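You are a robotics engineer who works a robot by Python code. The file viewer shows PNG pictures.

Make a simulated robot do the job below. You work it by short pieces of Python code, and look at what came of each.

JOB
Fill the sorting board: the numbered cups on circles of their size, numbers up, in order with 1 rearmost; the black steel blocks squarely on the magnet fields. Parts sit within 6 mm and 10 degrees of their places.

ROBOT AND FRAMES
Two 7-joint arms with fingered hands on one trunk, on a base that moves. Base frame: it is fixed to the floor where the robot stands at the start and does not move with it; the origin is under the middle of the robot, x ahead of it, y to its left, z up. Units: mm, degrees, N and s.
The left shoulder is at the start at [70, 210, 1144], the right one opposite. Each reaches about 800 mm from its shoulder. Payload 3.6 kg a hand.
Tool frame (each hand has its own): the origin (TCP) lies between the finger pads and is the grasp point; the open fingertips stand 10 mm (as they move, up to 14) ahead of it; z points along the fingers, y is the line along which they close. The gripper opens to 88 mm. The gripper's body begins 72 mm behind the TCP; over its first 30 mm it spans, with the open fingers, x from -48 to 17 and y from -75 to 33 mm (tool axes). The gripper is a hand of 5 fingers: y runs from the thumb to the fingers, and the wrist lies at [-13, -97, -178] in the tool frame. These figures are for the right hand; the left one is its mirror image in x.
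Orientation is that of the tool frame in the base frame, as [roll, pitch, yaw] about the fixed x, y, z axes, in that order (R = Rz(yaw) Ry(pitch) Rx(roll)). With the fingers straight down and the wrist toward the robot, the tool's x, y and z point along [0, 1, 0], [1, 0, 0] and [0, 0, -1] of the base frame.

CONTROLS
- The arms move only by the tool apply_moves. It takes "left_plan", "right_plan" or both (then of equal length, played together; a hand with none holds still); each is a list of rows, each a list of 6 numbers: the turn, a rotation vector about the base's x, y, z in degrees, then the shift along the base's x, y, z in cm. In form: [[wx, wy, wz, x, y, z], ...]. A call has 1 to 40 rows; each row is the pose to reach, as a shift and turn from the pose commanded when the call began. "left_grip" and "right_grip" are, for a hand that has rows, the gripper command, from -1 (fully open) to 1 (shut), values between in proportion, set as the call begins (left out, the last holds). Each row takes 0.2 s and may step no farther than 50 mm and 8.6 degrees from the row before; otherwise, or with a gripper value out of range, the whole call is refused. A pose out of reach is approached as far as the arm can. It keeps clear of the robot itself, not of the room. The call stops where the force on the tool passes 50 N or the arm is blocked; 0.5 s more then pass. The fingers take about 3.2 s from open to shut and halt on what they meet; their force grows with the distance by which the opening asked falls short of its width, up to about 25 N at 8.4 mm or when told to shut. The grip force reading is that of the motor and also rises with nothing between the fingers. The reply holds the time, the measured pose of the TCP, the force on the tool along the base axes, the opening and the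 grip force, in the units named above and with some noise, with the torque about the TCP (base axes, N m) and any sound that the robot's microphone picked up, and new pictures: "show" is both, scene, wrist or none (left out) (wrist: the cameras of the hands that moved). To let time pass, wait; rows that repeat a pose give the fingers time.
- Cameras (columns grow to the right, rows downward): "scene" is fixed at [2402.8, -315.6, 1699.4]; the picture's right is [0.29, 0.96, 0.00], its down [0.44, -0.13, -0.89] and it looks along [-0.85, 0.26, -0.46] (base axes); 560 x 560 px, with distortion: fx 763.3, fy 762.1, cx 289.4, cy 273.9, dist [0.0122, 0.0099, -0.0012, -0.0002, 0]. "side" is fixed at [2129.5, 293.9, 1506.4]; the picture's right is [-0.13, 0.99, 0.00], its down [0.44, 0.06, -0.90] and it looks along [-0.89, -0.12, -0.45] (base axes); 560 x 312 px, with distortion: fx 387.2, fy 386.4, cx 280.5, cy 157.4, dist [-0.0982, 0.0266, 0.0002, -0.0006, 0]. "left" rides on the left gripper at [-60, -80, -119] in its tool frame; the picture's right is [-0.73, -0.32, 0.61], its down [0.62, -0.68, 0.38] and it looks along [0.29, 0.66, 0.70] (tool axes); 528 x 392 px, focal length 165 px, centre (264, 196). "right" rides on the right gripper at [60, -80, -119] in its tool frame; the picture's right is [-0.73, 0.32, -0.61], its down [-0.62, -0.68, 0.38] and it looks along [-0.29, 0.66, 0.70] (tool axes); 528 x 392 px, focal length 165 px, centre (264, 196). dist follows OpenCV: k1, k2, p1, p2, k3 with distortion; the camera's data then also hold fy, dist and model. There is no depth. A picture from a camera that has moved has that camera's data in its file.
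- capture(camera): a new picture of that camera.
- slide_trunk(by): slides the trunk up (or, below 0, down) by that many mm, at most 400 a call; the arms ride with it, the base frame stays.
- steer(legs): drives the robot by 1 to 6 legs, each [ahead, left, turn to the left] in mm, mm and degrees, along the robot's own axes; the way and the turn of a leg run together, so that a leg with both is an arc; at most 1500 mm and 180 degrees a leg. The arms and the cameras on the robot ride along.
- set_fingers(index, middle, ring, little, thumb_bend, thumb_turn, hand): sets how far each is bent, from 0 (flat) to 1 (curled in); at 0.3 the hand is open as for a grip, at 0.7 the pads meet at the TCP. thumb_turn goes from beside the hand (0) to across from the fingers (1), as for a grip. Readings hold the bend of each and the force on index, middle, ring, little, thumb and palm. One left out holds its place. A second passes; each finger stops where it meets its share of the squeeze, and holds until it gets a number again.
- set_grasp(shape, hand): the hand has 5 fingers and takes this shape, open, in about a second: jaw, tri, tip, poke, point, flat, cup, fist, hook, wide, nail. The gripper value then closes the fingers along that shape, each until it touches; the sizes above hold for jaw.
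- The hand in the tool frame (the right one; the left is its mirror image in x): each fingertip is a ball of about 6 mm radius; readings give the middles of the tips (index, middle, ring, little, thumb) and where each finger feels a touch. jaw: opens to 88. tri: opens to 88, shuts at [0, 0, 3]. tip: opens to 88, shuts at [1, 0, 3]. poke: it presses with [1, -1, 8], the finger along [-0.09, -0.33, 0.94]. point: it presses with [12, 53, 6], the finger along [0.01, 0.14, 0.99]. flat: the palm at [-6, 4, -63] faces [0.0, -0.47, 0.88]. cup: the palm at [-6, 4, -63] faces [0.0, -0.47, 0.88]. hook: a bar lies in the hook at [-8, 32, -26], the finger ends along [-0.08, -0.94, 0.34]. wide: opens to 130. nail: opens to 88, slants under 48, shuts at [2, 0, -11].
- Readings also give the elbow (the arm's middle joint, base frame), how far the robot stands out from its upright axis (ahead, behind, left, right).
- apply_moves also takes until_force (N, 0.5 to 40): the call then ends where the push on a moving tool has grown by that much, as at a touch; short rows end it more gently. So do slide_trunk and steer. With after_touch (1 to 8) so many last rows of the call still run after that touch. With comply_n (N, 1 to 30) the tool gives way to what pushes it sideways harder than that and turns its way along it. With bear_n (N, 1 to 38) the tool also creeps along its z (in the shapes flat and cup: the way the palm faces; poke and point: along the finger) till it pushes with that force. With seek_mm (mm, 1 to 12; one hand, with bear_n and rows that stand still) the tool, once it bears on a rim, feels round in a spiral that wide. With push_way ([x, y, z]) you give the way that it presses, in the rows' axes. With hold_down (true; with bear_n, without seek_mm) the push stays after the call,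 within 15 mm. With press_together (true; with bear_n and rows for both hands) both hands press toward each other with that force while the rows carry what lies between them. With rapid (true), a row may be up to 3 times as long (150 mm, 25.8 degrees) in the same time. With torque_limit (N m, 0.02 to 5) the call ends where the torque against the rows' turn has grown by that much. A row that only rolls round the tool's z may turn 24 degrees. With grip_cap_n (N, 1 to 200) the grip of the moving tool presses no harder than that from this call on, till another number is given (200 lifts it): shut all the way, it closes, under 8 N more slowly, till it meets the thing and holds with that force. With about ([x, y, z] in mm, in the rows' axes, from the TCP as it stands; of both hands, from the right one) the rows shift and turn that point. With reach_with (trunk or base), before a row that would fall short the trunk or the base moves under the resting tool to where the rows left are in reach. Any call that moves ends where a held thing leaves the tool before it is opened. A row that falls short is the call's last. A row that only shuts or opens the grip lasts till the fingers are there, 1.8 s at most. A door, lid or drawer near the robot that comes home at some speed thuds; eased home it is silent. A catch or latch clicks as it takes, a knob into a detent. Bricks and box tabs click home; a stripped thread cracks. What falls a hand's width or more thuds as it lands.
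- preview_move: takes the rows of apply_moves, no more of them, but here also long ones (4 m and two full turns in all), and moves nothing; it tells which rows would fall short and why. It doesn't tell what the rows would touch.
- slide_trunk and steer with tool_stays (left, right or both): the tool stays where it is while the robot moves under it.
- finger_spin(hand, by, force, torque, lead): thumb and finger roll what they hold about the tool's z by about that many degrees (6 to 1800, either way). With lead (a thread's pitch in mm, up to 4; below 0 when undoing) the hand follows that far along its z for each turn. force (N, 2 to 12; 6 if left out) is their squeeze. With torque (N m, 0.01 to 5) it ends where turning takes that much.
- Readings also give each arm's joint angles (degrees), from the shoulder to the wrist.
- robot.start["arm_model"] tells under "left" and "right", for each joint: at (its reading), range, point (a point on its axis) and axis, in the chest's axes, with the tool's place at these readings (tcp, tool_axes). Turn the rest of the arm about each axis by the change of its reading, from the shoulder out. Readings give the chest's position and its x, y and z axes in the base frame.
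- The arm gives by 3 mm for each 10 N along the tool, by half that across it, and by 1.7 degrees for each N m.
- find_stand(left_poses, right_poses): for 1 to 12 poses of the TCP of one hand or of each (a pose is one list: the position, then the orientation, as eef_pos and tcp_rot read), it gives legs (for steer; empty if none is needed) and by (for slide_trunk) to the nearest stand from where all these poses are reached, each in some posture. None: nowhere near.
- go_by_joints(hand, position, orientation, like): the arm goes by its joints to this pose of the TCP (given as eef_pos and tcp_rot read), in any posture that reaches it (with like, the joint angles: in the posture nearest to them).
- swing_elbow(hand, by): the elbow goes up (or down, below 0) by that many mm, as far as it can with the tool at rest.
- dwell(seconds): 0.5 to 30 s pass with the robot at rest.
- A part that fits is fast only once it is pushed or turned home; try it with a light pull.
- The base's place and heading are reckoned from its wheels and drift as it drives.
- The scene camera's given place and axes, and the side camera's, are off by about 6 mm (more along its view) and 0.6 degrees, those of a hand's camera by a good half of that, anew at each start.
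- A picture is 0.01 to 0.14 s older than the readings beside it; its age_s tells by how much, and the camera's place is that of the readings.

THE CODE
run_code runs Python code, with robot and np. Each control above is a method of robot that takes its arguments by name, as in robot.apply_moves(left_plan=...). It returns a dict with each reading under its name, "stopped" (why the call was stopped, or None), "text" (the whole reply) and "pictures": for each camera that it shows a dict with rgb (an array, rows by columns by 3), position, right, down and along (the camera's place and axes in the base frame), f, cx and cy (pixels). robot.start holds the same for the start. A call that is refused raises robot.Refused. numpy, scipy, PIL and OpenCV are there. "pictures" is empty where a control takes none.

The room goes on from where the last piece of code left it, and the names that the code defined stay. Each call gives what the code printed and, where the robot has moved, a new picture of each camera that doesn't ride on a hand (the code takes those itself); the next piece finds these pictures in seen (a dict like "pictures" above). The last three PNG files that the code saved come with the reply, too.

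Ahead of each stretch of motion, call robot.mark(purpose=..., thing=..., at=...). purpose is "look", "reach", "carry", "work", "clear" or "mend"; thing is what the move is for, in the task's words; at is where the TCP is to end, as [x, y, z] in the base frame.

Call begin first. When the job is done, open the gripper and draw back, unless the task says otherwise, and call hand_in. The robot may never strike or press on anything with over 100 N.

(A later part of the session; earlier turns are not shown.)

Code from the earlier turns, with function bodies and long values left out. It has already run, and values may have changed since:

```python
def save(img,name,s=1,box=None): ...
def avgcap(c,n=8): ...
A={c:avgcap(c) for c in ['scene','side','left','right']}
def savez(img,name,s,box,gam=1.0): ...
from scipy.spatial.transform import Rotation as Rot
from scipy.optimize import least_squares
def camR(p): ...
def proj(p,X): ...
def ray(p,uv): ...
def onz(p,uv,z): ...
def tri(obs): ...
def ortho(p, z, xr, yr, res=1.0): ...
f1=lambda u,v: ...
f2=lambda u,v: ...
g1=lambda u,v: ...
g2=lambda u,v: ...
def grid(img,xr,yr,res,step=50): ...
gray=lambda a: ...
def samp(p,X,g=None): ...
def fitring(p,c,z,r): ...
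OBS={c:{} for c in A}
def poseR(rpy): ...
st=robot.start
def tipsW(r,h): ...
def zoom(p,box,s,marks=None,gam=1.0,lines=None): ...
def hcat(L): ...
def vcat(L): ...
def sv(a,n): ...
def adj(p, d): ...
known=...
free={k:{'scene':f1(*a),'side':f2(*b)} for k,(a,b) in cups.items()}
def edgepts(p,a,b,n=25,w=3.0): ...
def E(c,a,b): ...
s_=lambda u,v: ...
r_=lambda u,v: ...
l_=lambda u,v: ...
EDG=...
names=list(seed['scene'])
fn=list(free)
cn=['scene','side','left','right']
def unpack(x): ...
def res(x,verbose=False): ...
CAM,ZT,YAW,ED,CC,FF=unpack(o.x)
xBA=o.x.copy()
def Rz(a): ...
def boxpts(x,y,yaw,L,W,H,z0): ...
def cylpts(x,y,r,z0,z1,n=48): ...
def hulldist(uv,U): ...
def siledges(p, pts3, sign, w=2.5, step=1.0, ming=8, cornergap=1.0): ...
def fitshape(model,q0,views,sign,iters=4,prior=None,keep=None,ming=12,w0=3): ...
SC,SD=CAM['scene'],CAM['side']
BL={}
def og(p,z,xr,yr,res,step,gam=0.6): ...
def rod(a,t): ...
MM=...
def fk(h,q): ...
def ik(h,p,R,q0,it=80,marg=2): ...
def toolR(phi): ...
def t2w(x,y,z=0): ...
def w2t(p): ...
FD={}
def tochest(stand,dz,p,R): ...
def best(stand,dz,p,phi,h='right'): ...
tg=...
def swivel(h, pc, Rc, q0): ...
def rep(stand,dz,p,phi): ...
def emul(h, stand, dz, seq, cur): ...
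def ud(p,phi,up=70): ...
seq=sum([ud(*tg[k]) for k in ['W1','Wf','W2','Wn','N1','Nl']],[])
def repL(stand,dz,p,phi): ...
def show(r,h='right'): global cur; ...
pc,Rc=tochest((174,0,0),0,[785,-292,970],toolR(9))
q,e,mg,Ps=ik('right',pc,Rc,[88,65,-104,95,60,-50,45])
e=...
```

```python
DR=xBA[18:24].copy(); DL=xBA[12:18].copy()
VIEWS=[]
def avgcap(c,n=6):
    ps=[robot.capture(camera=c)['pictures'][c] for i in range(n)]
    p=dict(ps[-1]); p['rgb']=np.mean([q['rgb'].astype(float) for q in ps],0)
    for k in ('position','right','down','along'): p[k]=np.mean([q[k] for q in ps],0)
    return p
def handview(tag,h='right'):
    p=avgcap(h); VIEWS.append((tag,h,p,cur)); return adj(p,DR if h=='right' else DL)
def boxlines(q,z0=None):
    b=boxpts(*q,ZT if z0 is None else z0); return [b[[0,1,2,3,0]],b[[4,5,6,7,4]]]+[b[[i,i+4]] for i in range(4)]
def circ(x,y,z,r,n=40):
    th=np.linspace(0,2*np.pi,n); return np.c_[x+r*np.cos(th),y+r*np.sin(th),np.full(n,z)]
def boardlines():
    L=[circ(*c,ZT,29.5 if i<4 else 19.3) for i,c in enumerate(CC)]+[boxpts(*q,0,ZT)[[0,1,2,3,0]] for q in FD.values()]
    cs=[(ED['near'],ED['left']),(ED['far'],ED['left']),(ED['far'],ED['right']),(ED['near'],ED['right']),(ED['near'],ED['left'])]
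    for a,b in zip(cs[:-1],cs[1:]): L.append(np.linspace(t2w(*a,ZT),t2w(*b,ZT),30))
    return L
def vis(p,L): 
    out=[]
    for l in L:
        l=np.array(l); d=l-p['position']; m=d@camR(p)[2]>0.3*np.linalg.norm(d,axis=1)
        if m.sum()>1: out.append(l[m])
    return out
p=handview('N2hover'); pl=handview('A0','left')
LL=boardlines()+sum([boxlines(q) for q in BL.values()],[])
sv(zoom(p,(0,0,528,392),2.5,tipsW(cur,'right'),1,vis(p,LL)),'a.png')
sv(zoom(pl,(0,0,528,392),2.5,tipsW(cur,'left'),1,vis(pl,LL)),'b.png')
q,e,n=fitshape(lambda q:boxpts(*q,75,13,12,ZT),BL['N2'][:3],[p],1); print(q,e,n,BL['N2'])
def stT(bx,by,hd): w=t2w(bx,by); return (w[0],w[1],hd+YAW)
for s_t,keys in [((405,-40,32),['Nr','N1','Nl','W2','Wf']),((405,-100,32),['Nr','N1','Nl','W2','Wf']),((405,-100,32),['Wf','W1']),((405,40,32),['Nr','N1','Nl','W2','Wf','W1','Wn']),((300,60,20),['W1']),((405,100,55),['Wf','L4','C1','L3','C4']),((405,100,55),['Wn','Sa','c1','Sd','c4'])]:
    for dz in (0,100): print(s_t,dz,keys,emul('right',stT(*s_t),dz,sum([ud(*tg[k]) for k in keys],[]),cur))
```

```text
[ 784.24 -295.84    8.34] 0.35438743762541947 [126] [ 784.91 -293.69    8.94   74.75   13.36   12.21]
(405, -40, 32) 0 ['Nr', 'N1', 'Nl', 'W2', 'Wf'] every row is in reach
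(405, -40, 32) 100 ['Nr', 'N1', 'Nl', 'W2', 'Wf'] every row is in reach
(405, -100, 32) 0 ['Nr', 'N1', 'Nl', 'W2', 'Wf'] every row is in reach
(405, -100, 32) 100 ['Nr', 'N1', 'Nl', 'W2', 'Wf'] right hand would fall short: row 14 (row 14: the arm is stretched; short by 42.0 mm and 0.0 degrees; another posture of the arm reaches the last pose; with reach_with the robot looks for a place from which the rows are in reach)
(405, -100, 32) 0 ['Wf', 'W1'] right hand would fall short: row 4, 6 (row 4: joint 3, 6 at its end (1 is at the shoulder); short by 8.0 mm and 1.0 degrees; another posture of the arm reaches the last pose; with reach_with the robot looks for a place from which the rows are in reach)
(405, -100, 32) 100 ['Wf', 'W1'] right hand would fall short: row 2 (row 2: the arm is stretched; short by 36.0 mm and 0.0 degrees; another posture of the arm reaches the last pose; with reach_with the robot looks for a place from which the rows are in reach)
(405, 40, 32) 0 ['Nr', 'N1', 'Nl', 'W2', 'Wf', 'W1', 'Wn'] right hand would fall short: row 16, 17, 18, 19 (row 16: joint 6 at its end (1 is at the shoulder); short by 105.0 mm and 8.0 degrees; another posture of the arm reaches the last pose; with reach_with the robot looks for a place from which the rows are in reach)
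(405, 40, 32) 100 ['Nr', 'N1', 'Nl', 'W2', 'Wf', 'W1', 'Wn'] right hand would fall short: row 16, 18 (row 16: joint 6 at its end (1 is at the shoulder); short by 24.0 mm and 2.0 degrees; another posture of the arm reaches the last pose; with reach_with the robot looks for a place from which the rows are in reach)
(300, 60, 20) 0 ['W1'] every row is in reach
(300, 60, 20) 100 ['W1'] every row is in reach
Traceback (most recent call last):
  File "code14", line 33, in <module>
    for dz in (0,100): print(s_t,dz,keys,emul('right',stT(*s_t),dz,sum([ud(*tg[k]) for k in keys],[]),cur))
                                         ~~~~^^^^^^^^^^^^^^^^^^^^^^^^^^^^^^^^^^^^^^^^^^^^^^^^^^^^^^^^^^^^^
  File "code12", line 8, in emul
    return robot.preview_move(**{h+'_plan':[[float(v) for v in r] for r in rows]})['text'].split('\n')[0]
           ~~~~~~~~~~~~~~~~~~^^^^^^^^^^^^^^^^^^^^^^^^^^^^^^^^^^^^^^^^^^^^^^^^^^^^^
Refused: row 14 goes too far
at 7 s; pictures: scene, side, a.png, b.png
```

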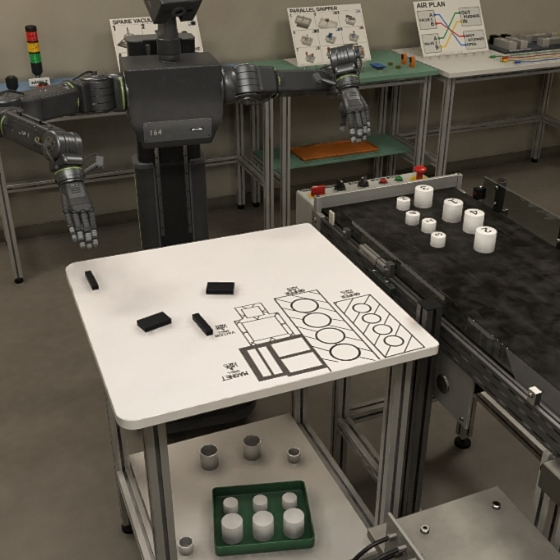

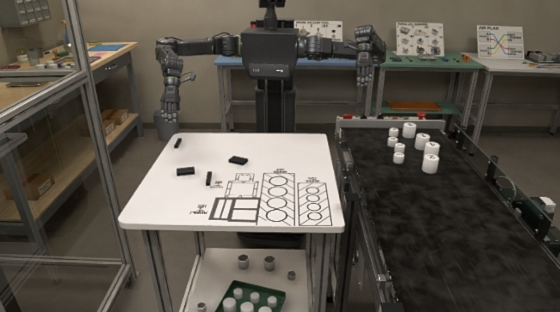

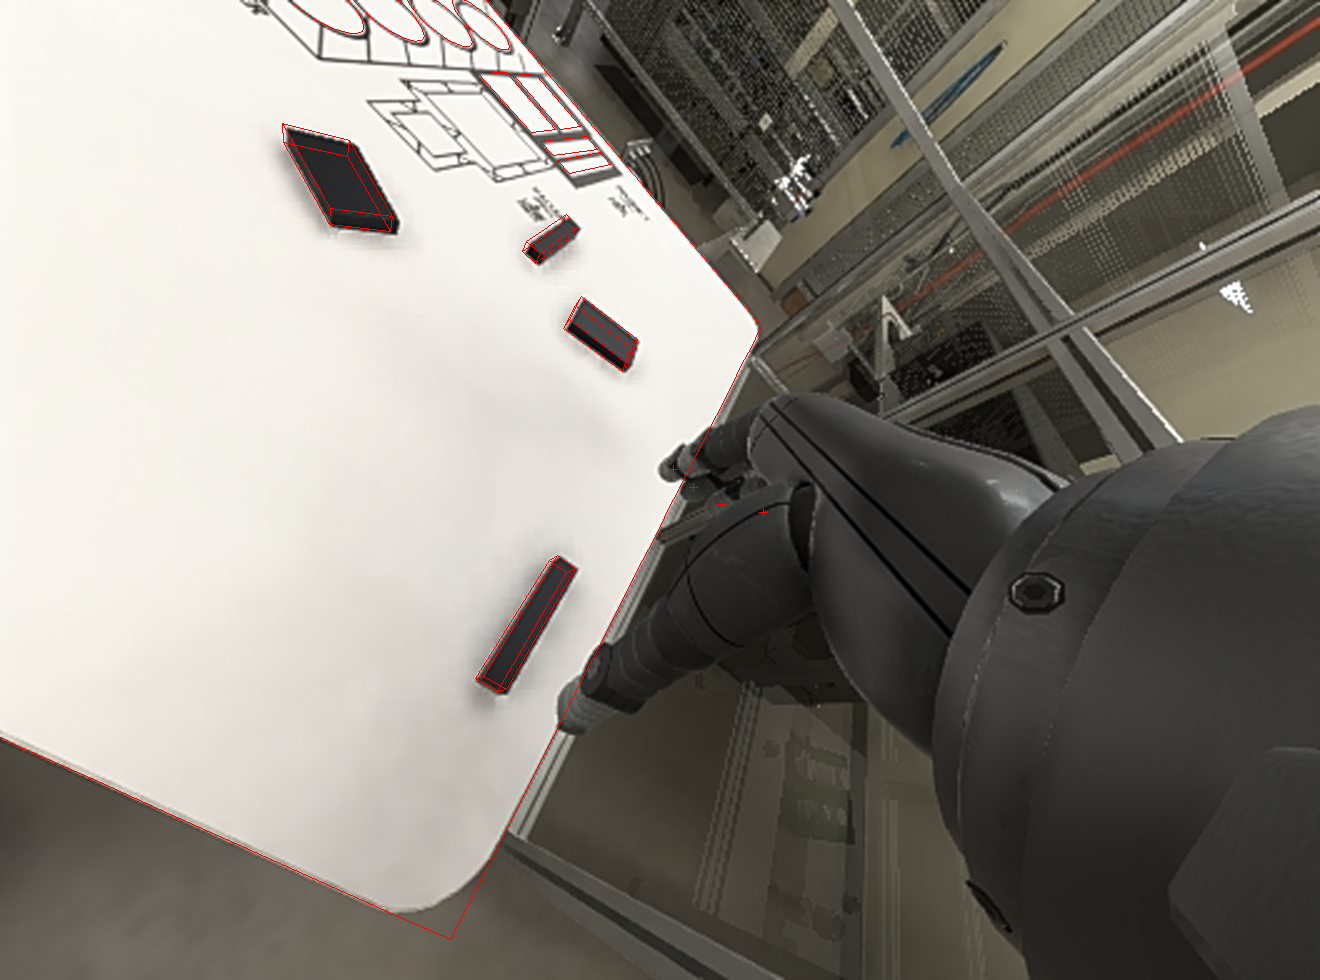

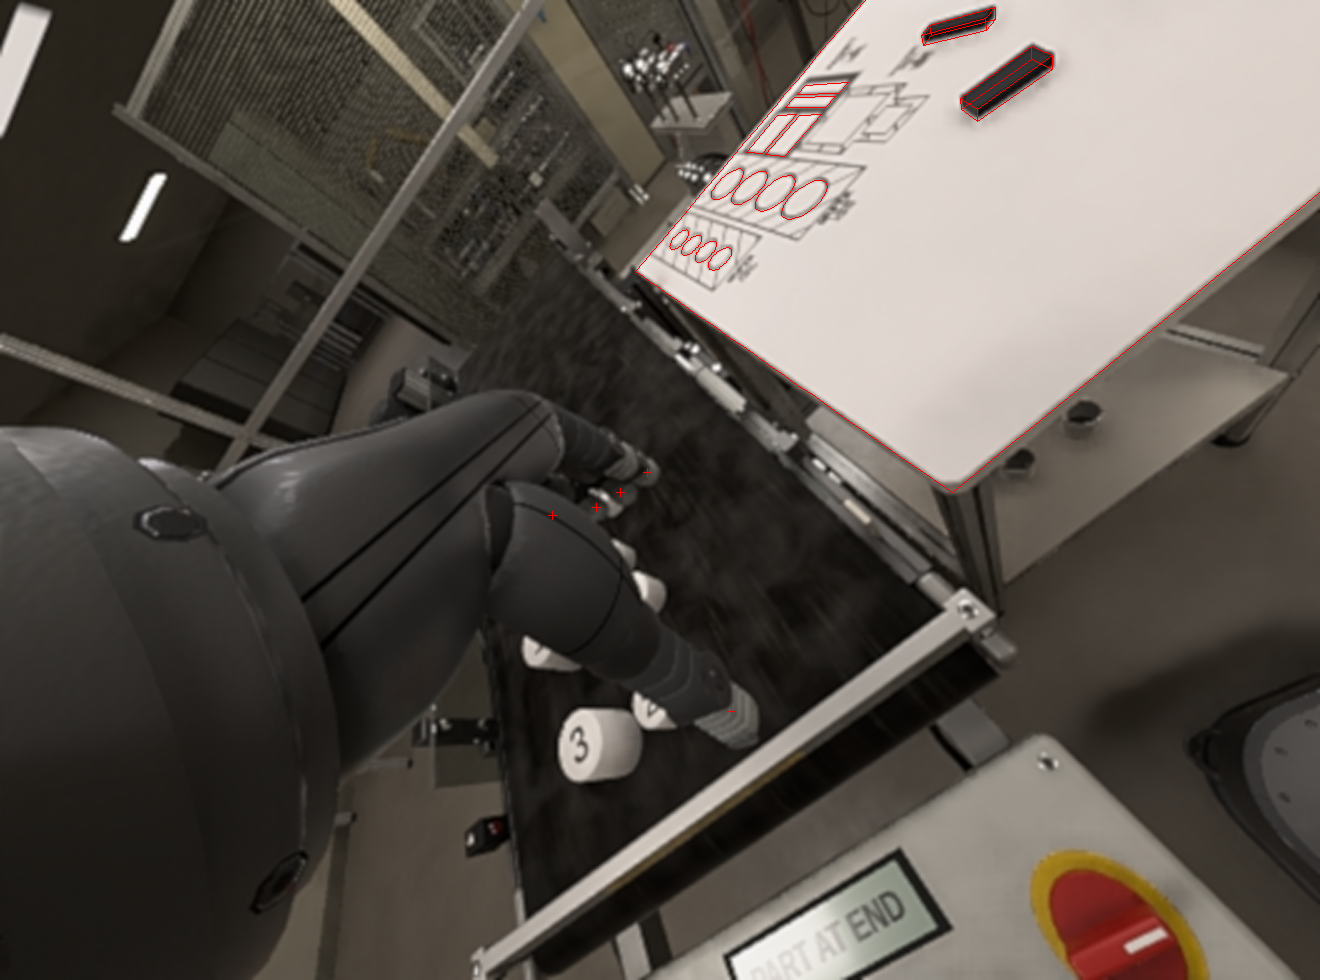

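```python
PR={'c_scene':xBA[0:6].copy(),'c_side':xBA[6:12].copy(),'c_left':DL.copy(),'c_right':DR.copy(),'bias':np.zeros(4),
 'tab':np.array([ZT,YAW,ED['near'],ED['far'],ED['left'],ED['right']]),'szW':np.array([60,35,12.]),'szN':np.array([75,13,12.])}
for k,c in zip(names,CC): PR[k]=c.copy()
for k in FD: PR[k]=FD[k][[0,1,3,4]].copy()
for k in BL: PR[k]=BL[k][:3].copy()
for k,X in zip(fn,FF): PR['f_'+k]=X.copy()
VW=[]
def vcam(v,P):
    p=v['p']
    if v['cam'] in('left','right'):
        p=adj(p,P['c_'+v['cam']]+P['v_'+v['tag']])
        if v['stand']:
            s=P['s_'+v['stand']]; R=Rz(s[2]); c=np.array([400,0,0.])
            p['position']=R@(p['position']-c)+c+[s[0],s[1],0]
            for k in('right','down','along'): p[k]=R@p[k]
        return p
    return adj(p,P['c_'+v['cam']])
def shape(k,P):
    z,yw=P['tab'][:2]
    if k in FD: q=P[k]; return boxpts(q[0],q[1],yw+(90 if k[0]=='W' else 0),q[2],q[3],0,z)[:4],-1
    return boxpts(*P[k],*P['sz'+k[0]],z),1
def inimg(p,X,m=4):
    X=np.atleast_2d(X); d=X-p['position']; uv=proj(p,X); H,W=p['rgb'].shape[:2]
    return (d@camR(p)[2]>0)&(uv[:,0]>m)&(uv[:,0]<W-m)&(uv[:,1]>m)&(uv[:,1]<H-m)
def addview(tag,cam,p,stand,rings=(),hulls=(),edges={}):
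    v=dict(tag=tag,cam=cam,p=p,stand=stand); 
    if cam in('left','right'): PR.setdefault('v_'+tag,np.zeros(6))
    if stand: PR.setdefault('s_'+stand,np.zeros(3))
    c=vcam(v,PR); z=PR['tab'][0]; v['rings']={}; v['hulls']={}; v['edges']={}
    for k in rings:
        q,_=fitring(c,PR[k],z,29.5 if k[0]=='C' else 19.3); v['rings'][k]=proj(c,[q[0],q[1],z])
    for k in hulls:
        X,sg=shape(k,PR); v['hulls'][k]=siledges(c,X,sg,w=2.5 if sg>0 else 1.2,ming=15,cornergap=2)
    ed=dict(zip(['near','far','left','right'],PR['tab'][2:]))
    for k,(a,b) in edges.items():
        f=(lambda t:t2w(ed[k],t,z)) if k in('near','far') else (lambda t:t2w(t,ed[k],z))
        v['edges'][k]=edgepts(c,f(a),f(b),w=2)
    VW[:]=[w for w in VW if w['tag']!=tag]+[v]; return v
def vres(v,P,verbose=False):
    c=vcam(v,P); z,yaw=P['tab'][:2]; b=P['bias'][cn.index(v['cam'])]; r=[np.zeros(0)]; info={}
    ex=np.array([np.cos(np.radians(yaw)),np.sin(np.radians(yaw)),0]); ey=np.array([-ex[1],ex[0],0]); ed=dict(zip(['near','far','left','right'],P['tab'][2:]))
    for k,uv in v['rings'].items(): a=proj(c,[*P[k],z])-uv; r.append(a/0.15); info[k]=np.abs(a).max()
    for k,U in v['hulls'].items():
        if len(U)==0: continue
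        X,sg=shape(k,P); a=hulldist(proj(c,X),U)+sg*b; r.append(a/(0.5*max(1,np.sqrt(len(U)/50)))); info[k]=np.median(np.abs(a))
    for k,U in v['edges'].items():
        n=ex if k in('near','far') else ey
        W=onz(c,U,z); dd=(W@n-ed[k])*(1 if k in('far','left') else -1)
        u2=proj(c,W+n)-U; t=proj(c,W+np.cross(n,[0,0,1]))-U; t/=np.linalg.norm(t,axis=1)[:,None]
        a=dd*np.abs(u2[:,0]*t[:,1]-u2[:,1]*t[:,0])-b; r.append(a/1.0); info[k]=np.median(a)
    if v['tag']==v['cam']+'0':
        for X,uv in known.get(v['cam'],[]): r.append((proj(c,X)-uv)/0.7)
        for k in free:
            if v['cam'] in free[k]: r.append((proj(c,P['f_'+k])-free[k][v['cam']])/0.4)
    if verbose: print(v['tag'],{k:round(float(a),2) for k,a in info.items()})
    return np.concatenate(r)
ZOBS=[]
def BA(only=None,verbose=True):
    global ZT,DR,DL,SC,SD,CC
    keys=[k for k in PR if only is None or k in only]; idx=np.cumsum([0]+[len(PR[k]) for k in keys])
    def mk(x): P=dict(PR); P.update({k:x[idx[i]:idx[i+1]] for i,k in enumerate(keys)}); return P
    def f(x):
        P=mk(x); r=[vres(v,P) for v in VW]
        for k in P:
            if k in('c_scene','c_side'): r.append(P[k]/[.6,.6,.6,5,5,10])
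            elif k[:2]=='c_': r.append(P[k]/[.3,.3,.3,2.5,2.5,4])
            elif k[:2]=='v_': r.append(P[k]/[.04,.04,.04,.25,.25,.25])
            elif k[:2]=='s_': r.append(P[k]/SSIG)
        r.append(P['bias']/0.4); r.append(np.array([(P['tab'][0]-z)/s for z,s in ZOBS])); return np.concatenate(r)
    o=least_squares(f,np.concatenate([PR[k] for k in keys]),loss='soft_l1',x_scale='jac',max_nfev=15); PR.update(mk(o.x))
    ZT=PR['tab'][0]; DR=PR['c_right']; DL=PR['c_left']; SC=adj(A['scene'],PR['c_scene']); SD=adj(A['side'],PR['c_side']); CC=np.array([PR[k] for k in names])
    if verbose:
        for v in VW: vres(v,PR,True)
        sg=np.sqrt(np.abs(np.diag(np.linalg.pinv(o.jac.T@o.jac))))
        for i,k in enumerate(keys):
            if k[:2] not in('f_','v_'): print(k,PR[k],'+-',sg[idx[i]:idx[i+1]])
SSIG=np.array([3,3,.3])
for c in cn:
    v=addview(c+'0',c,A[c],None,hulls={'scene':list(FD)+list(BL),'side':['Wf','Wn']+list(BL),'left':['W1','N1'],'right':['W1','N1']}[c]); v['rings']=OBS[c]; v['edges']={k:U for k,U in EDG[c].items() if k!='far'}
addview('N2hover','right',VIEWS[0][2],'A0',rings=['C4'],hulls=list(BL)+['Wn'],edges={'near':(-230,-380),'right':(950,1220),'far':(-360,0)})
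addview('A0l','left',VIEWS[1][2],'A0',rings=names,hulls=['W1','N1'],edges={'near':(190,-50),'left':(670,1240)})
import time; t0=time.time(); BA(); print(time.time()-t0)
```

```text
scene0 {'C1': 0.04, 'C2': 0.09, 'C3': 0.05, 'C4': 0.02, 'c1': 0.08, 'c2': 0.04, 'c3': 0.1, 'c4': 0.09, 'Wf': 0.09, 'Wn': 0.12, 'Nl': 0.22, 'Nr': 0.18, 'W1': 0.1, 'W2': 0.06, 'N1': 0.1, 'N2': 0.07, 'near': -0.25, 'left': -0.26, 'right': 0.28}
side0 {'C1': 0.02, 'C2': 0.03, 'C3': 0.07, 'C4': 0.05, 'c1': 0.12, 'c2': 0.07, 'c3': 0.07, 'c4': 0.06, 'Wf': 0.09, 'Wn': 0.18, 'W1': 0.08, 'W2': 0.09, 'N1': 0.09, 'N2': 0.19, 'near': -0.02, 'left': 0.03, 'right': -0.04}
left0 {'C1': 0.06, 'C2': 0.12, 'C3': 0.05, 'C4': 0.1, 'c1': 0.24, 'c2': 0.08, 'c3': 0.16, 'c4': 0.2, 'W1': 0.02, 'N1': 0.04, 'near': -0.12, 'left': 0.09}
right0 {'C1': 0.09, 'C2': 0.03, 'C3': 0.09, 'C4': 0.11, 'c1': 0.06, 'c2': 0.04, 'c3': 0.13, 'c4': 0.11, 'W1': 0.09, 'N1': 0.15, 'near': 0.01, 'left': 0.11}
N2hover {'C4': 0.02, 'W1': 0.08, 'W2': 0.07, 'N1': 0.09, 'N2': 0.06, 'Wn': 0.05, 'near': 0.2, 'right': -0.13, 'far': -0.05}
A0l {'C1': 0.02, 'C2': 0.09, 'C3': 0.15, 'C4': 0.15, 'c1': 0.1, 'c2': 0.02, 'c3': 0.16, 'c4': 0.1, 'W1': 0.05, 'N1': 0.05, 'near': 0.11, 'left': 0.2}
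c_scene [-0.68  0.12 -0.17  5.41 -1.72  5.77] +- [0.06 0.1  0.06 3.69 2.11 4.06]
c_side [-0.18  0.13  0.18  0.09  8.72  1.96] +- [0.08 0.1  0.07 2.87 2.16 3.44]
c_left [ 0.4  -0.31 -0.52 -0.06  1.82  3.67] +- [0.1  0.09 0.09 1.2  2.15 1.58]
c_right [-0.04  0.14 -0.24  2.17  1.8   0.47] +- [0.09 0.09 0.09 1.59 1.62 1.26]
bias [0.22 0.14 0.49 0.23] +- [0.08 0.06 0.07 0.08]
tab [ 850.89    5.96  632.12 1284.06  228.22 -420.7 ] +- [1.09 0.11 1.94 2.83 1.63 2.06]
szW [61.41 37.4  11.86] +- [0.39 0.43 0.31]
szN [77.43 14.65 11.89] +- [0.66 0.29 0.39]
C1 [1026.04  144.52] +- [1.94 1.04]
C2 [1091.51  150.75] +- [1.98 1.14]
C3 [1157.51  157.38] +- [2.03 1.23]
C4 [1222.15  165.4 ] +- [2.05 1.32]
c1 [1072.16  260.78] +- [1.96 1.17]
c2 [1117.77  264.56] +- [1.98 1.23]
c3 [1165.86  269.71] +- [2.02 1.31]
c4 [1212.2   274.59] +- [2.06 1.38]
Wf [1231.23   72.44   67.19   46.54] +- [2.09 1.31 0.61 0.68]
Wn [1174.11   67.17   67.46   46.12] +- [2.04 1.23 0.64 0.76]
Nl [1207.14   15.25   95.21   16.63] +- [2.17 1.27 1.34 0.52]
Nr [1208.76   -7.34   95.37   16.1 ] +- [2.2  1.28 1.41 0.5 ]
W1 [907.69 -18.19  72.02] +- [1.95 0.92 0.44]
W2 [1010.89 -182.02  110.69] +- [2.11 1.16 0.75]
N1 [1048.79  -86.93   12.08] +- [2.1  1.1  0.38]
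N2 [ 786.47 -294.26    8.51] +- [2.2  1.14 0.31]
s_A0 [-0.25  0.7   0.11] +- [0.75 0.96 0.07]
12.893996715545654
at 7 s; pictures: none, as the robot has not moved
```

```python
from scipy.spatial.transform import Slerp
from scipy.interpolate import PchipInterpolator
CMD=[np.array([785,-292,970.]),toolR(9)]
def sync(): CMD[0]=np.array(cur['right_eef_pos'],float); CMD[1]=poseR(cur['right_tcp_rot'])
def asR(a): return toolR(a) if np.ndim(a)==0 else np.array(a)
def plan(wps,vmax=42,acc=14,wmax=7.0,blend=25):
    Ps=[CMD[0]]+[np.array(p,float) for p,_ in wps]; Rs=[CMD[1]]+[asR(a) for _,a in wps]
    Q=np.array([np.r_[np.degrees(Rot.from_matrix(R@CMD[1].T).as_rotvec()),p-CMD[0]] for p,R in zip(Ps,Rs)])
    ln=lambda D:np.maximum(np.linalg.norm(D[:,3:],axis=1),np.linalg.norm(D[:,:3],axis=1)*42/wmax)+1e-6
    s=np.r_[0,np.cumsum(ln(np.diff(Q,axis=0)))]
    D=[Q[0]]
    for i in range(1,len(Q)-1):
        b=min(blend,(s[i]-s[i-1])/2,(s[i+1]-s[i])/2)
        a=Q[i]+(Q[i-1]-Q[i])*b/(s[i]-s[i-1]); c=Q[i]+(Q[i+1]-Q[i])*b/(s[i+1]-s[i])
        D+=[(1-t)**2*a+2*t*(1-t)*Q[i]+t*t*c for t in np.linspace(0,1,9)]
    D=np.array(D+[Q[-1]]); s=np.r_[0,np.cumsum(ln(np.diff(D,axis=0)))]
    for n in range(1,200):
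        v=np.minimum(vmax,acc*np.minimum(np.arange(n)+0.8,np.arange(n)[::-1]+0.6))
        if v.sum()>=s[-1]: break
    t=np.cumsum(v)/v.sum()*s[-1]
    rows=np.array([np.interp(t,s,D[:,j]) for j in range(6)]).T; rows[:,3:]/=10
    return [[float(x) for x in r] for r in rows],Ps[-1],Rs[-1]
def move(wps,grip=None,hold=0,check=True,vmax=42,acc=14,blend=25,quiet=False,**kw):
    global cur
    rows,pe,Re=plan(wps,vmax,acc,blend=blend); rows+=[rows[-1]]*hold
    if check:
        t=robot.preview_move(right_plan=rows)['text'].split('\n')[0]
        if not t.startswith('every row'): raise RuntimeError(t)
    if grip is not None: kw['right_grip']=float(grip)
    r=robot.apply_moves(right_plan=rows,**kw); cur=r
    if not quiet or r['stopped']: show(r)
    if r['stopped']: sync()
    else: CMD[0],CMD[1]=pe,Re
    return r
def grip(g,n=1,**kw):
    r=robot.apply_moves(right_plan=[[0]*6]*n,right_grip=float(g),**kw); show(r); return r
def gval(w): return float(np.clip(1-2*w/88,-1,1))
def toread(X,stand):
    s=PR['s_'+stand]; c=np.array([400,0,0.]); return Rz(-s[2])@(np.array(X,float)-c-[s[0],s[1],0])+c
show(robot.set_grasp(shape='tri',hand='right'))
phi=PR['N2'][2]-PR['s_A0'][2]; G=toread([*PR['N2'][:2],ZT],'A0')-toolR(phi)@[-1.3,-0.6,0]
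move([(G+[0,0,30],phi)])
p=handview('N2low')
def rline(L,stand): return [np.array([toread(x,stand) for x in l]) for l in L]
sv(zoom(p,(150,120,370,330),5,tipsW(cur,'right'),0.7,rline(boxlines([*PR['N2'],*PR['szN']]),'A0')),'a.png')
def fixedviews(n=4): return adj(avgcap('scene',n),PR['c_scene']),adj(avgcap('side',n),PR['c_side'])
def around(p,X,half,s,marks=None,gam=0.7,lines=None):
    u,v=proj(p,X).round().astype(int); H,W=p['rgb'].shape[:2]
    return zoom(p,(max(0,u-half),max(0,v-half),min(W,u+half),min(H,v+half)),s,marks,gam,lines)
s1,s2=fixedviews()
sv(hcat([around(s1,G+[0,0,30],30,10,tipsW(cur,'right')),around(s2,G+[0,0,30],20,15,tipsW(cur,'right'))]),'b.png')
```

```text
stopped None t 7.7
  eef_pos [785.1, -291.9, 970.3];  tcp_rot [179.9, -0.1, 98.9];  contact_force [-0.3, -0.4, 0.6];  grip_width 86.7;  grip_force 0.0;  finger forces [0.0, 0.1, 0.0, 0.1, 0.0, 0.0];  fingertips [[6.8, 48.7, 2.6], [-6.5, 50.7, 2.5], [-21.0, -6.2, -43.1], [-30.6, -7.3, -47.2], [0.2, -50.5, 0.7]];  joint angles [96.7, 56.6, -98.5, 89.3, 76.5, -53.6, 29.5];  elbow [427.1, -448.5, 1160.3];
  base [161.8, -0.9, 0.2] chest [167.6, 0.4, 1142.6] out [685.0, 267.0, 578.0, 518.0]
stopped None t 9.4
  eef_pos [787.2, -296.6, 880.7];  tcp_rot [-180.0, -0.1, 98.3];  contact_force [-0.2, 0.2, 0.9];  grip_width 86.7;  grip_force 0.1;  finger forces [0.0, 0.0, 0.0, 0.0, 0.1, 0.0];  fingertips [[6.8, 48.7, 2.6], [-6.5, 50.7, 2.5], [-20.8, -5.6, -46.3], [-30.8, -7.1, -52.8], [0.2, -50.5, 0.7]];  joint angles [89.1, 54.7, -103.6, 86.3, 70.1, -42.7, 34.1];  elbow [435.6, -443.0, 1128.9];
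  base [161.8, -0.9, 0.2] chest [167.9, 1.5, 1141.7] out [687.0, 267.0, 578.0, 513.0]
  EXTRA ["right joints allow a turn about the tool's z of: [100.0, -70.0]"]
at 9 s; pictures: scene, side, a.png, b.png
```

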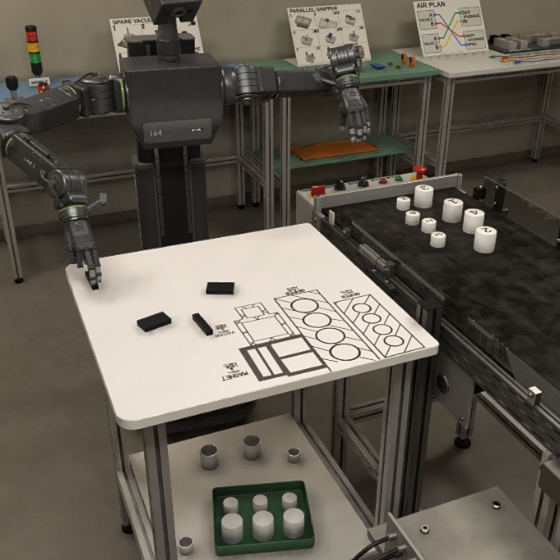

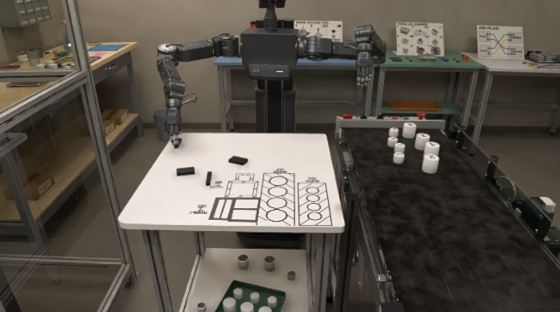

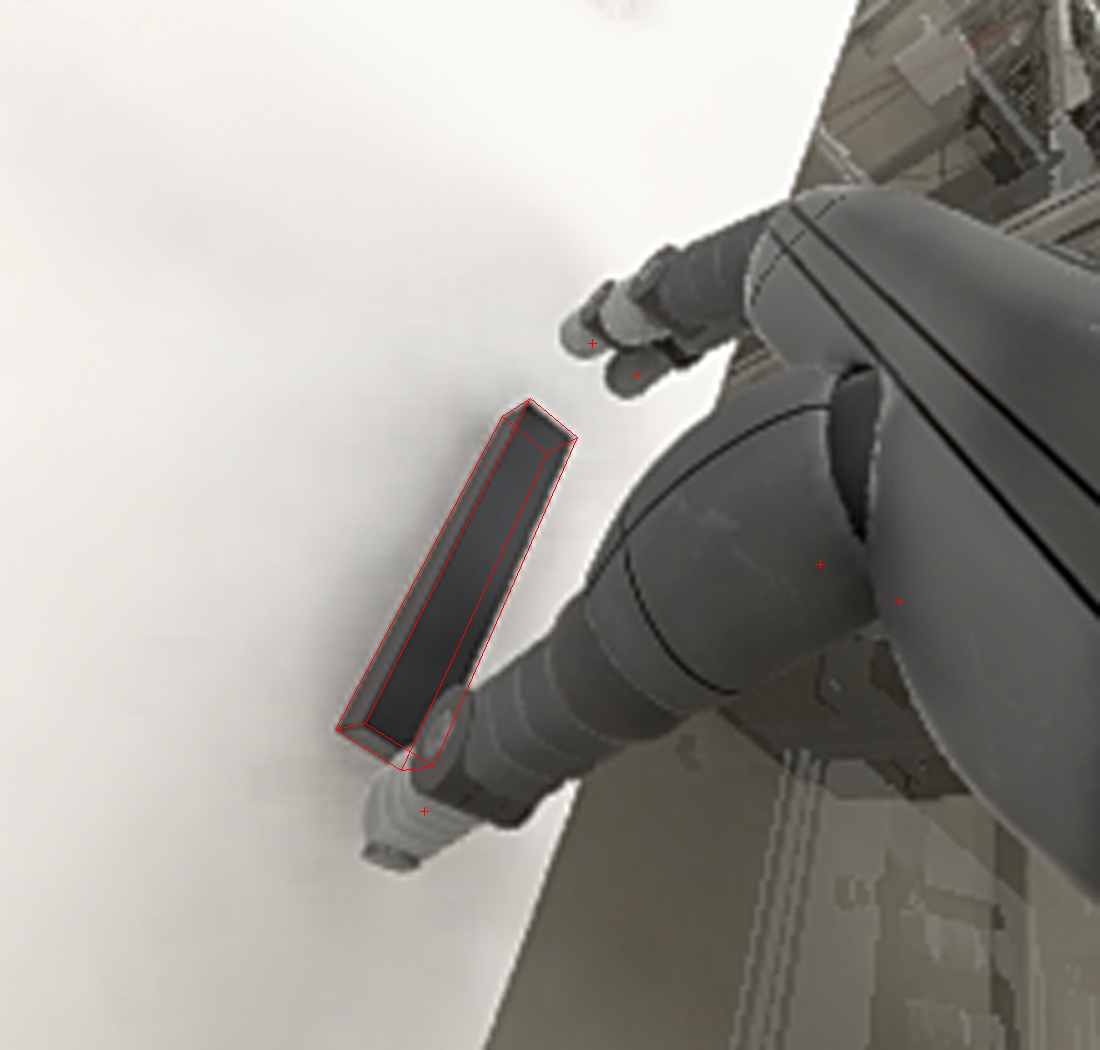

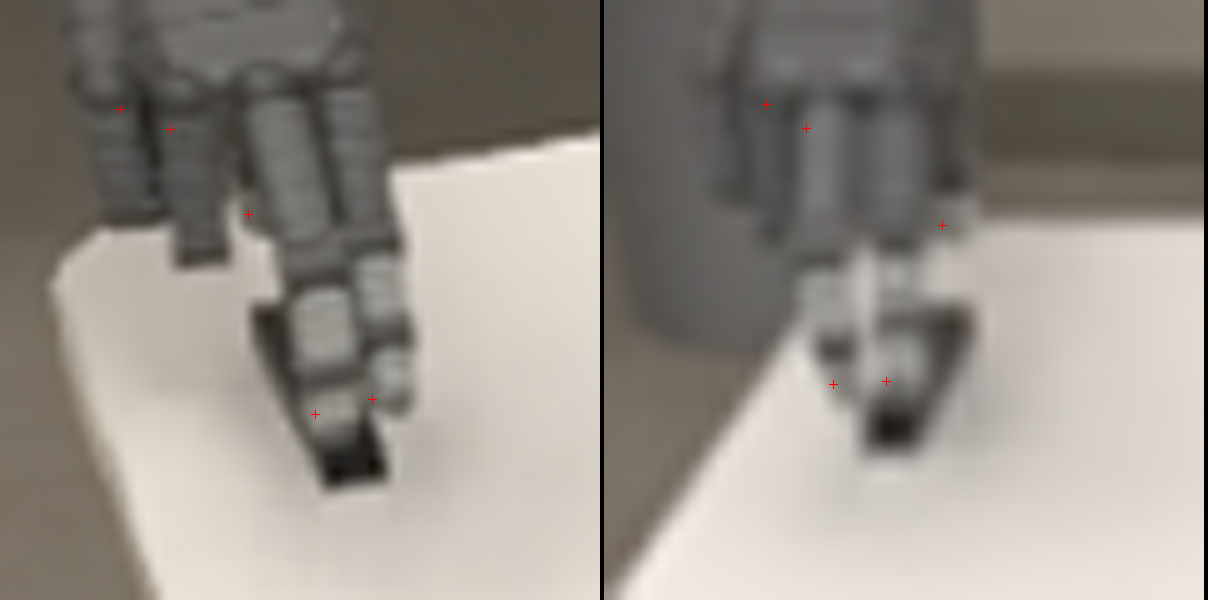

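```python
def toworld(X,stand,P=None):
    s=(P or PR)['s_'+stand]; c=np.array([400,0,0.]); return (np.array(X,float)-c)@Rz(s[2]).T+c+[s[0],s[1],0]
T=tipsW(cur,'right'); u1,v1=proj(s1,G+[0,0,30]).round()-30; u2,v2=proj(s2,G+[0,0,30]).round()-20
v=addview('N2low','right',VIEWS[-1][2],'A0',hulls=list(BL),edges={'near':(-300,-380)})
U=v['hulls']['N2']; v['hulls']['N2']=U[~((U[:,0]>150+378/5)&(U[:,1]>120+670/5)&(U[:,0]+U[:,1]>270+1100/5))]
v['tips']=[(T[0],'A0',(150+583/5,120+337/5)),(T[1],'A0',(150+627/5,120+378/5))]
VW[0]['tips']=[(T[0],'A0',(u1+39.1,v1+39.2)),(T[1],'A0',(u1+33.5,v1+42.3))]
VW[1]['tips']=[(T[0],'A0',(u2+(897-604)/15,v2+378/15)),(T[1],'A0',(u2+(845-604)/15,v2+383/15))]
_vres=vres
def vres(v,P,verbose=False):
    r=_vres(v,P,verbose)
    if 'tips' in v:
        c=vcam(v,P); a=np.concatenate([proj(c,toworld(X,s,P))-uv for X,s,uv in v['tips']])
        if verbose: print('   tips',a)
        r=np.r_[r,a/0.5]
    return r
BA()
X=toread([*PR['N2'][:2],ZT],'A0'); print(X, poseR(cur['right_tcp_rot']).T@(X-cur['right_eef_pos']))
```

```text
scene0 {'C1': 0.05, 'C2': 0.09, 'C3': 0.05, 'C4': 0.02, 'c1': 0.09, 'c2': 0.03, 'c3': 0.11, 'c4': 0.08, 'Wf': 0.09, 'Wn': 0.11, 'Nl': 0.23, 'Nr': 0.18, 'W1': 0.11, 'W2': 0.06, 'N1': 0.07, 'N2': 0.07, 'near': -0.25, 'left': -0.27, 'right': 0.27}
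   tips [-0.34  0.46 -0.48 -1.1 ]
side0 {'C1': 0.04, 'C2': 0.04, 'C3': 0.08, 'C4': 0.05, 'c1': 0.13, 'c2': 0.07, 'c3': 0.06, 'c4': 0.05, 'Wf': 0.09, 'Wn': 0.18, 'W1': 0.08, 'W2': 0.09, 'N1': 0.07, 'N2': 0.2, 'near': -0.03, 'left': 0.05, 'right': -0.07}
   tips [0.17 0.22 0.13 0.12]
left0 {'C1': 0.05, 'C2': 0.11, 'C3': 0.04, 'C4': 0.09, 'c1': 0.24, 'c2': 0.09, 'c3': 0.17, 'c4': 0.18, 'W1': 0.02, 'N1': 0.05, 'near': -0.07, 'left': 0.1}
right0 {'C1': 0.08, 'C2': 0.03, 'C3': 0.09, 'C4': 0.12, 'c1': 0.07, 'c2': 0.03, 'c3': 0.11, 'c4': 0.09, 'W1': 0.07, 'N1': 0.15, 'near': -0.02, 'left': 0.07}
N2hover {'C4': 0.03, 'W1': 0.09, 'W2': 0.09, 'N1': 0.08, 'N2': 0.07, 'Wn': 0.06, 'near': 0.43, 'right': -0.12, 'far': -0.05}
A0l {'C1': 0.01, 'C2': 0.09, 'C3': 0.15, 'C4': 0.15, 'c1': 0.1, 'c2': 0.02, 'c3': 0.17, 'c4': 0.09, 'W1': 0.05, 'N1': 0.06, 'near': 0.05, 'left': 0.24}
N2low {'W1': 0.11, 'W2': 0.07, 'N1': 0.11, 'N2': 0.09, 'near': -1.36}
   tips [ 0.09  1.09  0.23 -0.85]
c_scene [-0.69  0.13 -0.16  4.96 -1.52  1.01] +- [0.05 0.09 0.06 3.43 1.9  3.05]
c_side [-0.19  0.14  0.2  -1.32  8.95 -1.67] +- [0.07 0.09 0.06 2.79 2.04 2.66]
c_left [ 0.39 -0.35 -0.54  0.03  0.52  3.11] +- [0.09 0.08 0.08 1.08 1.15 1.36]
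c_right [-0.04  0.13 -0.24  4.24  1.94  1.1 ] +- [0.08 0.08 0.08 0.56 0.84 0.81]
bias [0.22 0.14 0.48 0.24] +- [0.06 0.05 0.06 0.06]
tab [ 851.27    6.01  633.19 1285.93  226.57 -423.33] +- [0.59 0.11 0.94 2.37 1.38 1.75]
szW [61.61 37.55 11.79] +- [0.31 0.29 0.23]
szN [77.67 14.77 11.8 ] +- [0.47 0.21 0.29]
C1 [1028.05  143.56] +- [1.15 0.94]
C2 [1093.64  149.8 ] +- [1.23 1.03]
C3 [1159.75  156.44] +- [1.31 1.13]
C4 [1224.51  164.45] +- [1.34 1.23]
c1 [1074.29  260.01] +- [1.24 1.06]
c2 [1119.99  263.8 ] +- [1.27 1.12]
c3 [1168.16  268.95] +- [1.33 1.2 ]
c4 [1214.56  273.83] +- [1.38 1.27]
Wf [1233.53   71.36   67.28   46.6 ] +- [1.36 1.21 0.56 0.61]
Wn [1176.31   66.09   67.55   46.13] +- [1.29 1.13 0.6  0.66]
Nl [1209.39   14.08   95.33   16.65] +- [1.47 1.16 1.3  0.47]
Nr [1211.01   -8.54   95.49   16.11] +- [1.49 1.16 1.37 0.45]
W1 [909.42 -19.33  71.88] +- [1.02 0.78 0.36]
W2 [1012.78 -183.54  110.82] +- [1.24 0.94 0.6 ]
N1 [1051.04  -88.21   12.14] +- [1.25 0.95 0.29]
N2 [ 787.58 -295.81    8.42] +- [1.22 0.84 0.22]
s_A0 [-0.04  1.11  0.08] +- [0.69 0.91 0.07]
[ 787.21 -297.46  851.27] [-0.9  -0.12 29.43]
at 9 s; pictures: none, as the robot has not moved
```

```python
rows=[[0,0,0,0.02,-0.02,-z/10] for z in (5,10,14,17,19,20.5,22,23.5)]
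rows.append(rows[-1][:5]+[rows[-1][5]+0.25])
r=robot.apply_moves(right_plan=rows,until_force=3,after_touch=1); show(r); print(r['text'][:400]); sync()
p=handview('N2down')
sv(zoom(p,(150,120,370,330),5,tipsW(cur,'right'),0.7,rline(boxlines([*PR['N2'],*PR['szN']]),'A0')),'a.png')
```

```text
stopped None t 11.7
  eef_pos [786.3, -293.6, 859.6];  tcp_rot [-180.0, -0.1, 98.3];  contact_force [0.7, 1.1, -0.1];  grip_width 86.7;  grip_force 0.0;  finger forces [0.0, 0.2, 0.0, 0.1, 0.0, 0.1];  fingertips [[6.8, 48.7, 2.6], [-6.5, 50.7, 2.5], [-20.8, -5.6, -46.3], [-30.8, -7.1, -52.8], [0.2, -50.5, 0.7]];  joint angles [86.5, 54.2, -103.7, 85.3, 68.0, -40.5, 35.3];  elbow [440.3, -444.2, 1122.0];
  base [161.8, -0.9, 0.2] chest [168.1, 1.5, 1141.7] out [687.0, 267.0, 578.0, 511.0]
  EXTRA ["right joints allow a turn about the tool's z of: [100.0, -70.0]"]
time_s: 11.7
left_eef_pos: [552.5, 417.5, 1070.0]
left_tcp_rot: [-180.0, 0.1, 89.8]
left_contact_force: [-0.4, 0.2, 0.1]
left_moment: [0.01, 0.02, 0.01]
left_grip_width: 87.7
left_grip_force: 0.0
left_shape: jaw
left_bend: [0.3, 0.3, 0.3, 0.3, 0.3, 0.97]
left_finger forces: [0.1, 0.0, 0.0, 0.0, 0.0, 0.0]
left_fingertips: [[-6.0, 48.1, 2.1], [10.2, 49.8, 2.0], [23.2, 50.4, -0.5], [35.6, 48.1, -15.9
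at 12 s; pictures: scene, side, a.png
```

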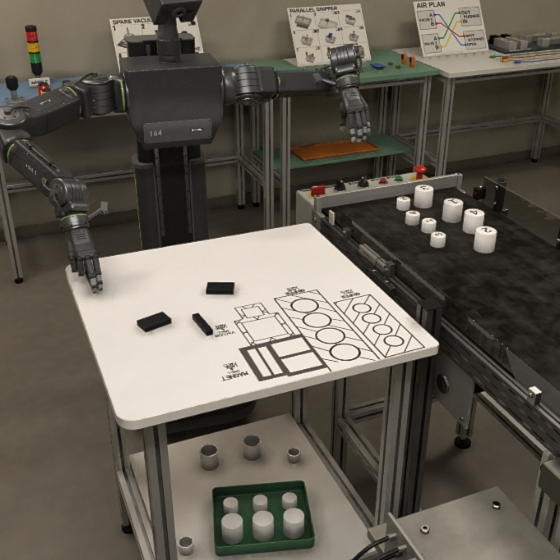

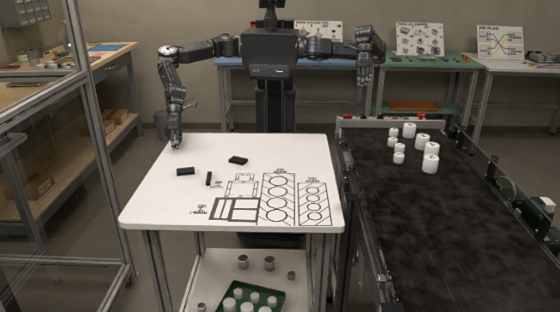

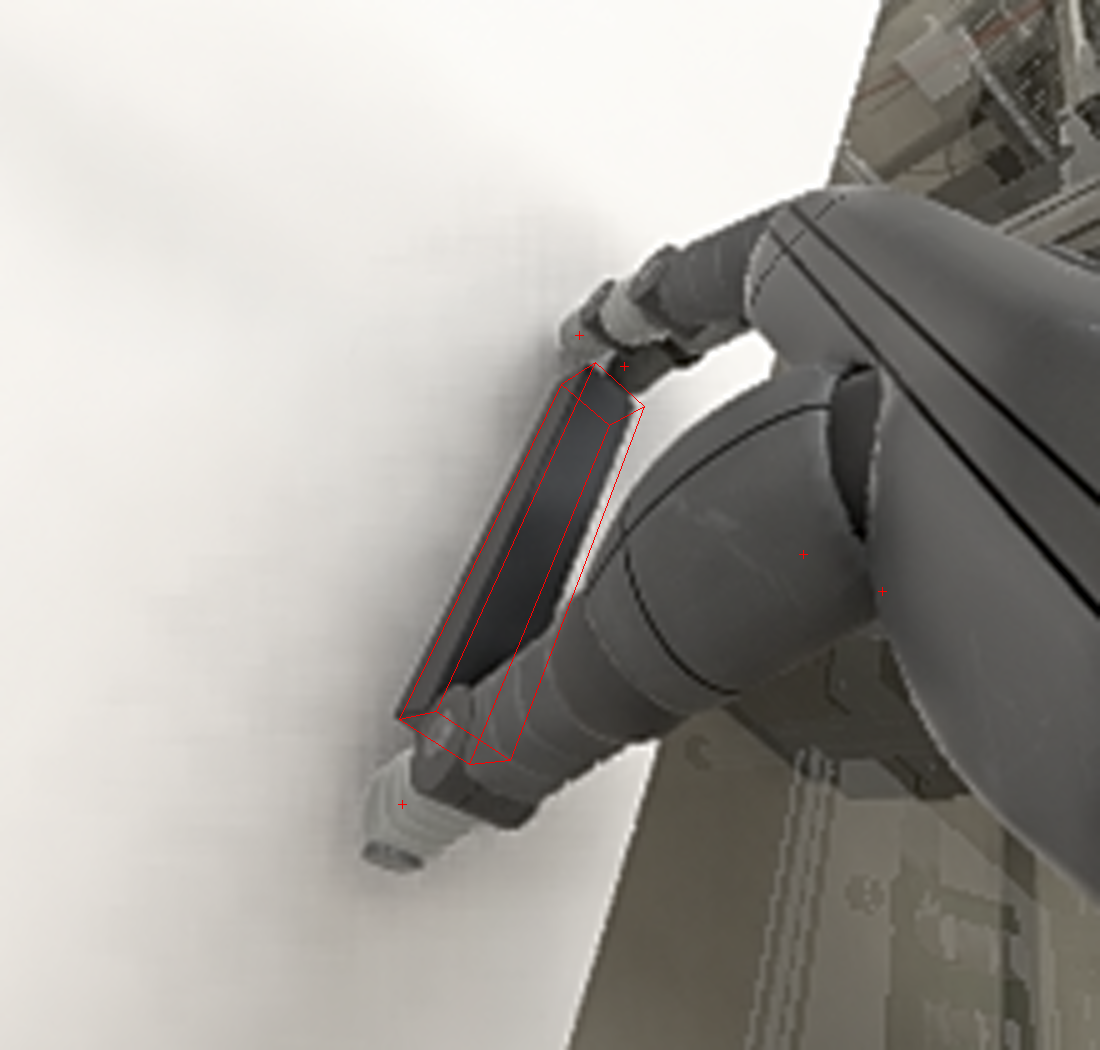

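```python
for i in range(3):
    r=robot.capture(camera='right'); print({k:v for k,v in r.items() if k in('right_eef_pos','right_tcp_rot','time_s')},r['pictures']['right']['position'])
print(list(r.keys()))
for tag,h,pp,rr in VIEWS:
    if h=='right':
        R=poseR(rr['right_tcp_rot']); x,Rc,_,_=fk('right',rr['right_joint angles']); 
        print(tag,R.T@(pp['position']-rr['right_eef_pos']), np.array(rr['chest axes']).T@x+rr['chest position']-rr['right_eef_pos'])
kp=lambda p,U:~((U[:,0]>150+405/5)&(U[:,1]>120+600/5)&(U[:,0]+U[:,1]>270+1120/5))&(U[:,1]>120+410/5)
for z in (849,850,851):
    q,e,n=fitshape(lambda q:boxpts(q[0],q[1],q[2],77,q[3],11.6,z),[787,-297,8.3,14.4],[p],1,keep=kp); print(z,q,e,n)
```

```text
{} [ 698.4 -245.8  978.3]
{} [ 698.4 -245.8  978.3]
{} [ 698.4 -245.8  978.3]
['stopped', 'text', 'taken', 'pictures']
N2hover [  60.31  -79.15 -119.33] [-3.04 -2.15  0.4 ]
N2low [  62.16  -79.69 -119.19] [-2.62  1.28  1.15]
N2down [  60.2   -80.08 -118.6 ] [-2.49 -2.61  1.08]
849 [ 787.31 -297.19    8.41   14.6 ] 0.09756781952069105 [109]
850 [ 786.94 -296.77    8.42   14.45] 0.09887277470448907 [110]
851 [ 786.57 -296.33    8.42   14.28] 0.09891787326210988 [109]
at 12 s; pictures: none, as the robot has not moved
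```

```python
S_=[(A['right'],st),(VIEWS[0][2],VIEWS[0][3]),(VIEWS[3][2],VIEWS[3][3])]
RCT=Rot.from_matrix([camR(pp)@poseR(rr['right_tcp_rot']) for pp,rr in S_]).mean().as_matrix()
offs=np.array([(camR(pp).T@RCT).T@(pp['position']-rr['right_eef_pos']) for pp,rr in S_]); print(offs,RCT); OFF=offs.mean(0)
def tcpfrom(pp): R=camR(pp).T@RCT; return pp['position']-R@OFF,R
x,R=tcpfrom(VIEWS[2][2]); print(x); T=x+np.array(VIEWS[2][3]['right_fingertips'])@R.T
for v in VW:
    if 'tips' in v: v['tips']=[(T[i],s,uv) for i,(_,s,uv) in enumerate(v['tips'])]
VW[-1]['edges']={}
v=addview('N2down','right',VIEWS[3][2],'A0',hulls=list(BL)); v['hulls']['N2']=v['hulls']['N2'][kp(None,v['hulls']['N2'])]
BA()
x,R=tcpfrom(VIEWS[3][2]); X=toread([*PR['N2'][:2],ZT],'A0'); print(x,X,R.T@(X-x))
```

```text
[[  60.07  -78.78 -119.11]
 [  60.2   -79.4  -119.22]
 [  60.24  -80.16 -118.52]] [[-0.73  0.32 -0.61]
 [-0.62 -0.68  0.38]
 [-0.29  0.66  0.7 ]]
[ 786.55 -294.71  880.87]
scene0 {'C1': 0.06, 'C2': 0.08, 'C3': 0.06, 'C4': 0.03, 'c1': 0.08, 'c2': 0.04, 'c3': 0.09, 'c4': 0.1, 'Wf': 0.09, 'Wn': 0.12, 'Nl': 0.22, 'Nr': 0.18, 'W1': 0.11, 'W2': 0.08, 'N1': 0.08, 'N2': 0.07, 'near': -0.29, 'left': -0.26, 'right': 0.32}
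   tips [-0.14  0.4  -0.29 -1.16]
side0 {'C1': 0.03, 'C2': 0.03, 'C3': 0.07, 'C4': 0.06, 'c1': 0.12, 'c2': 0.07, 'c3': 0.06, 'c4': 0.06, 'Wf': 0.09, 'Wn': 0.17, 'W1': 0.09, 'W2': 0.09, 'N1': 0.09, 'N2': 0.18, 'near': -0.05, 'left': 0.04, 'right': -0.07}
   tips [0.24 0.2  0.2  0.1 ]
left0 {'C1': 0.04, 'C2': 0.11, 'C3': 0.05, 'C4': 0.1, 'c1': 0.24, 'c2': 0.08, 'c3': 0.16, 'c4': 0.2, 'W1': 0.02, 'N1': 0.05, 'near': -0.08, 'left': 0.12}
right0 {'C1': 0.09, 'C2': 0.04, 'C3': 0.08, 'C4': 0.12, 'c1': 0.06, 'c2': 0.04, 'c3': 0.13, 'c4': 0.11, 'W1': 0.09, 'N1': 0.15, 'near': 0.0, 'left': 0.1}
N2hover {'C4': 0.01, 'W1': 0.09, 'W2': 0.08, 'N1': 0.07, 'N2': 0.07, 'Wn': 0.06, 'near': 0.21, 'right': -0.17, 'far': -0.05}
A0l {'C1': 0.01, 'C2': 0.08, 'C3': 0.16, 'C4': 0.15, 'c1': 0.09, 'c2': 0.01, 'c3': 0.16, 'c4': 0.1, 'W1': 0.05, 'N1': 0.06, 'near': 0.09, 'left': 0.2}
N2low {'W1': 0.06, 'W2': 0.06, 'N1': 0.1, 'N2': 0.07}
   tips [-0.02  0.66  0.16 -1.24]
N2down {'W1': 0.09, 'W2': 0.07, 'N1': 0.06, 'N2': 0.09}
c_scene [-0.7   0.13 -0.18  5.19 -2.28  4.35] +- [0.05 0.09 0.06 3.41 1.89 3.06]
c_side [-0.2   0.13  0.18 -0.3   8.26  0.95] +- [0.07 0.09 0.06 2.77 2.03 2.67]
c_left [ 0.4  -0.33 -0.52 -0.24  1.14  3.84] +- [0.09 0.08 0.08 1.06 1.14 1.35]
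c_right [-0.03  0.11 -0.23  3.24  1.59  0.83] +- [0.08 0.08 0.08 0.55 0.76 0.79]
bias [0.2  0.13 0.46 0.22] +- [0.06 0.05 0.05 0.06]
tab [ 851.29    5.97  632.73 1284.39  227.84 -421.28] +- [0.57 0.11 0.89 2.34 1.37 1.76]
szW [61.52 37.47 11.68] +- [0.28 0.26 0.2 ]
szN [77.49 14.73 11.65] +- [0.45 0.18 0.25]
C1 [1026.79  144.31] +- [1.14 0.92]
C2 [1092.26  150.55] +- [1.21 1.01]
C3 [1158.26  157.18] +- [1.3  1.11]
C4 [1222.88  165.21] +- [1.33 1.21]
c1 [1072.92  260.6 ] +- [1.22 1.05]
c2 [1118.54  264.38] +- [1.26 1.11]
c3 [1166.62  269.54] +- [1.33 1.2 ]
c4 [1212.95  274.43] +- [1.38 1.27]
Wf [1231.98   72.2    67.28   46.65] +- [1.35 1.19 0.56 0.6 ]
Wn [1174.84   66.92   67.56   46.22] +- [1.28 1.11 0.59 0.64]
Nl [1207.91   14.98   95.31   16.71] +- [1.46 1.13 1.29 0.46]
Nr [1209.54   -7.62   95.46   16.18] +- [1.48 1.13 1.37 0.44]
W1 [908.45 -18.38  71.96] +- [0.99 0.74 0.34]
W2 [1011.59 -182.4   110.9 ] +- [1.22 0.89 0.52]
N1 [1049.81  -87.17   12.15] +- [1.22 0.9  0.25]
N2 [ 787.02 -294.64    8.53] +- [1.19 0.79 0.18]
s_A0 [-0.17  0.53  0.12] +- [0.69 0.89 0.07]
[ 785.58 -293.63  859.17] [ 786.55 -296.01  851.29] [-2.51  0.62  7.87]
at 12 s; pictures: none, as the robot has not moved
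```

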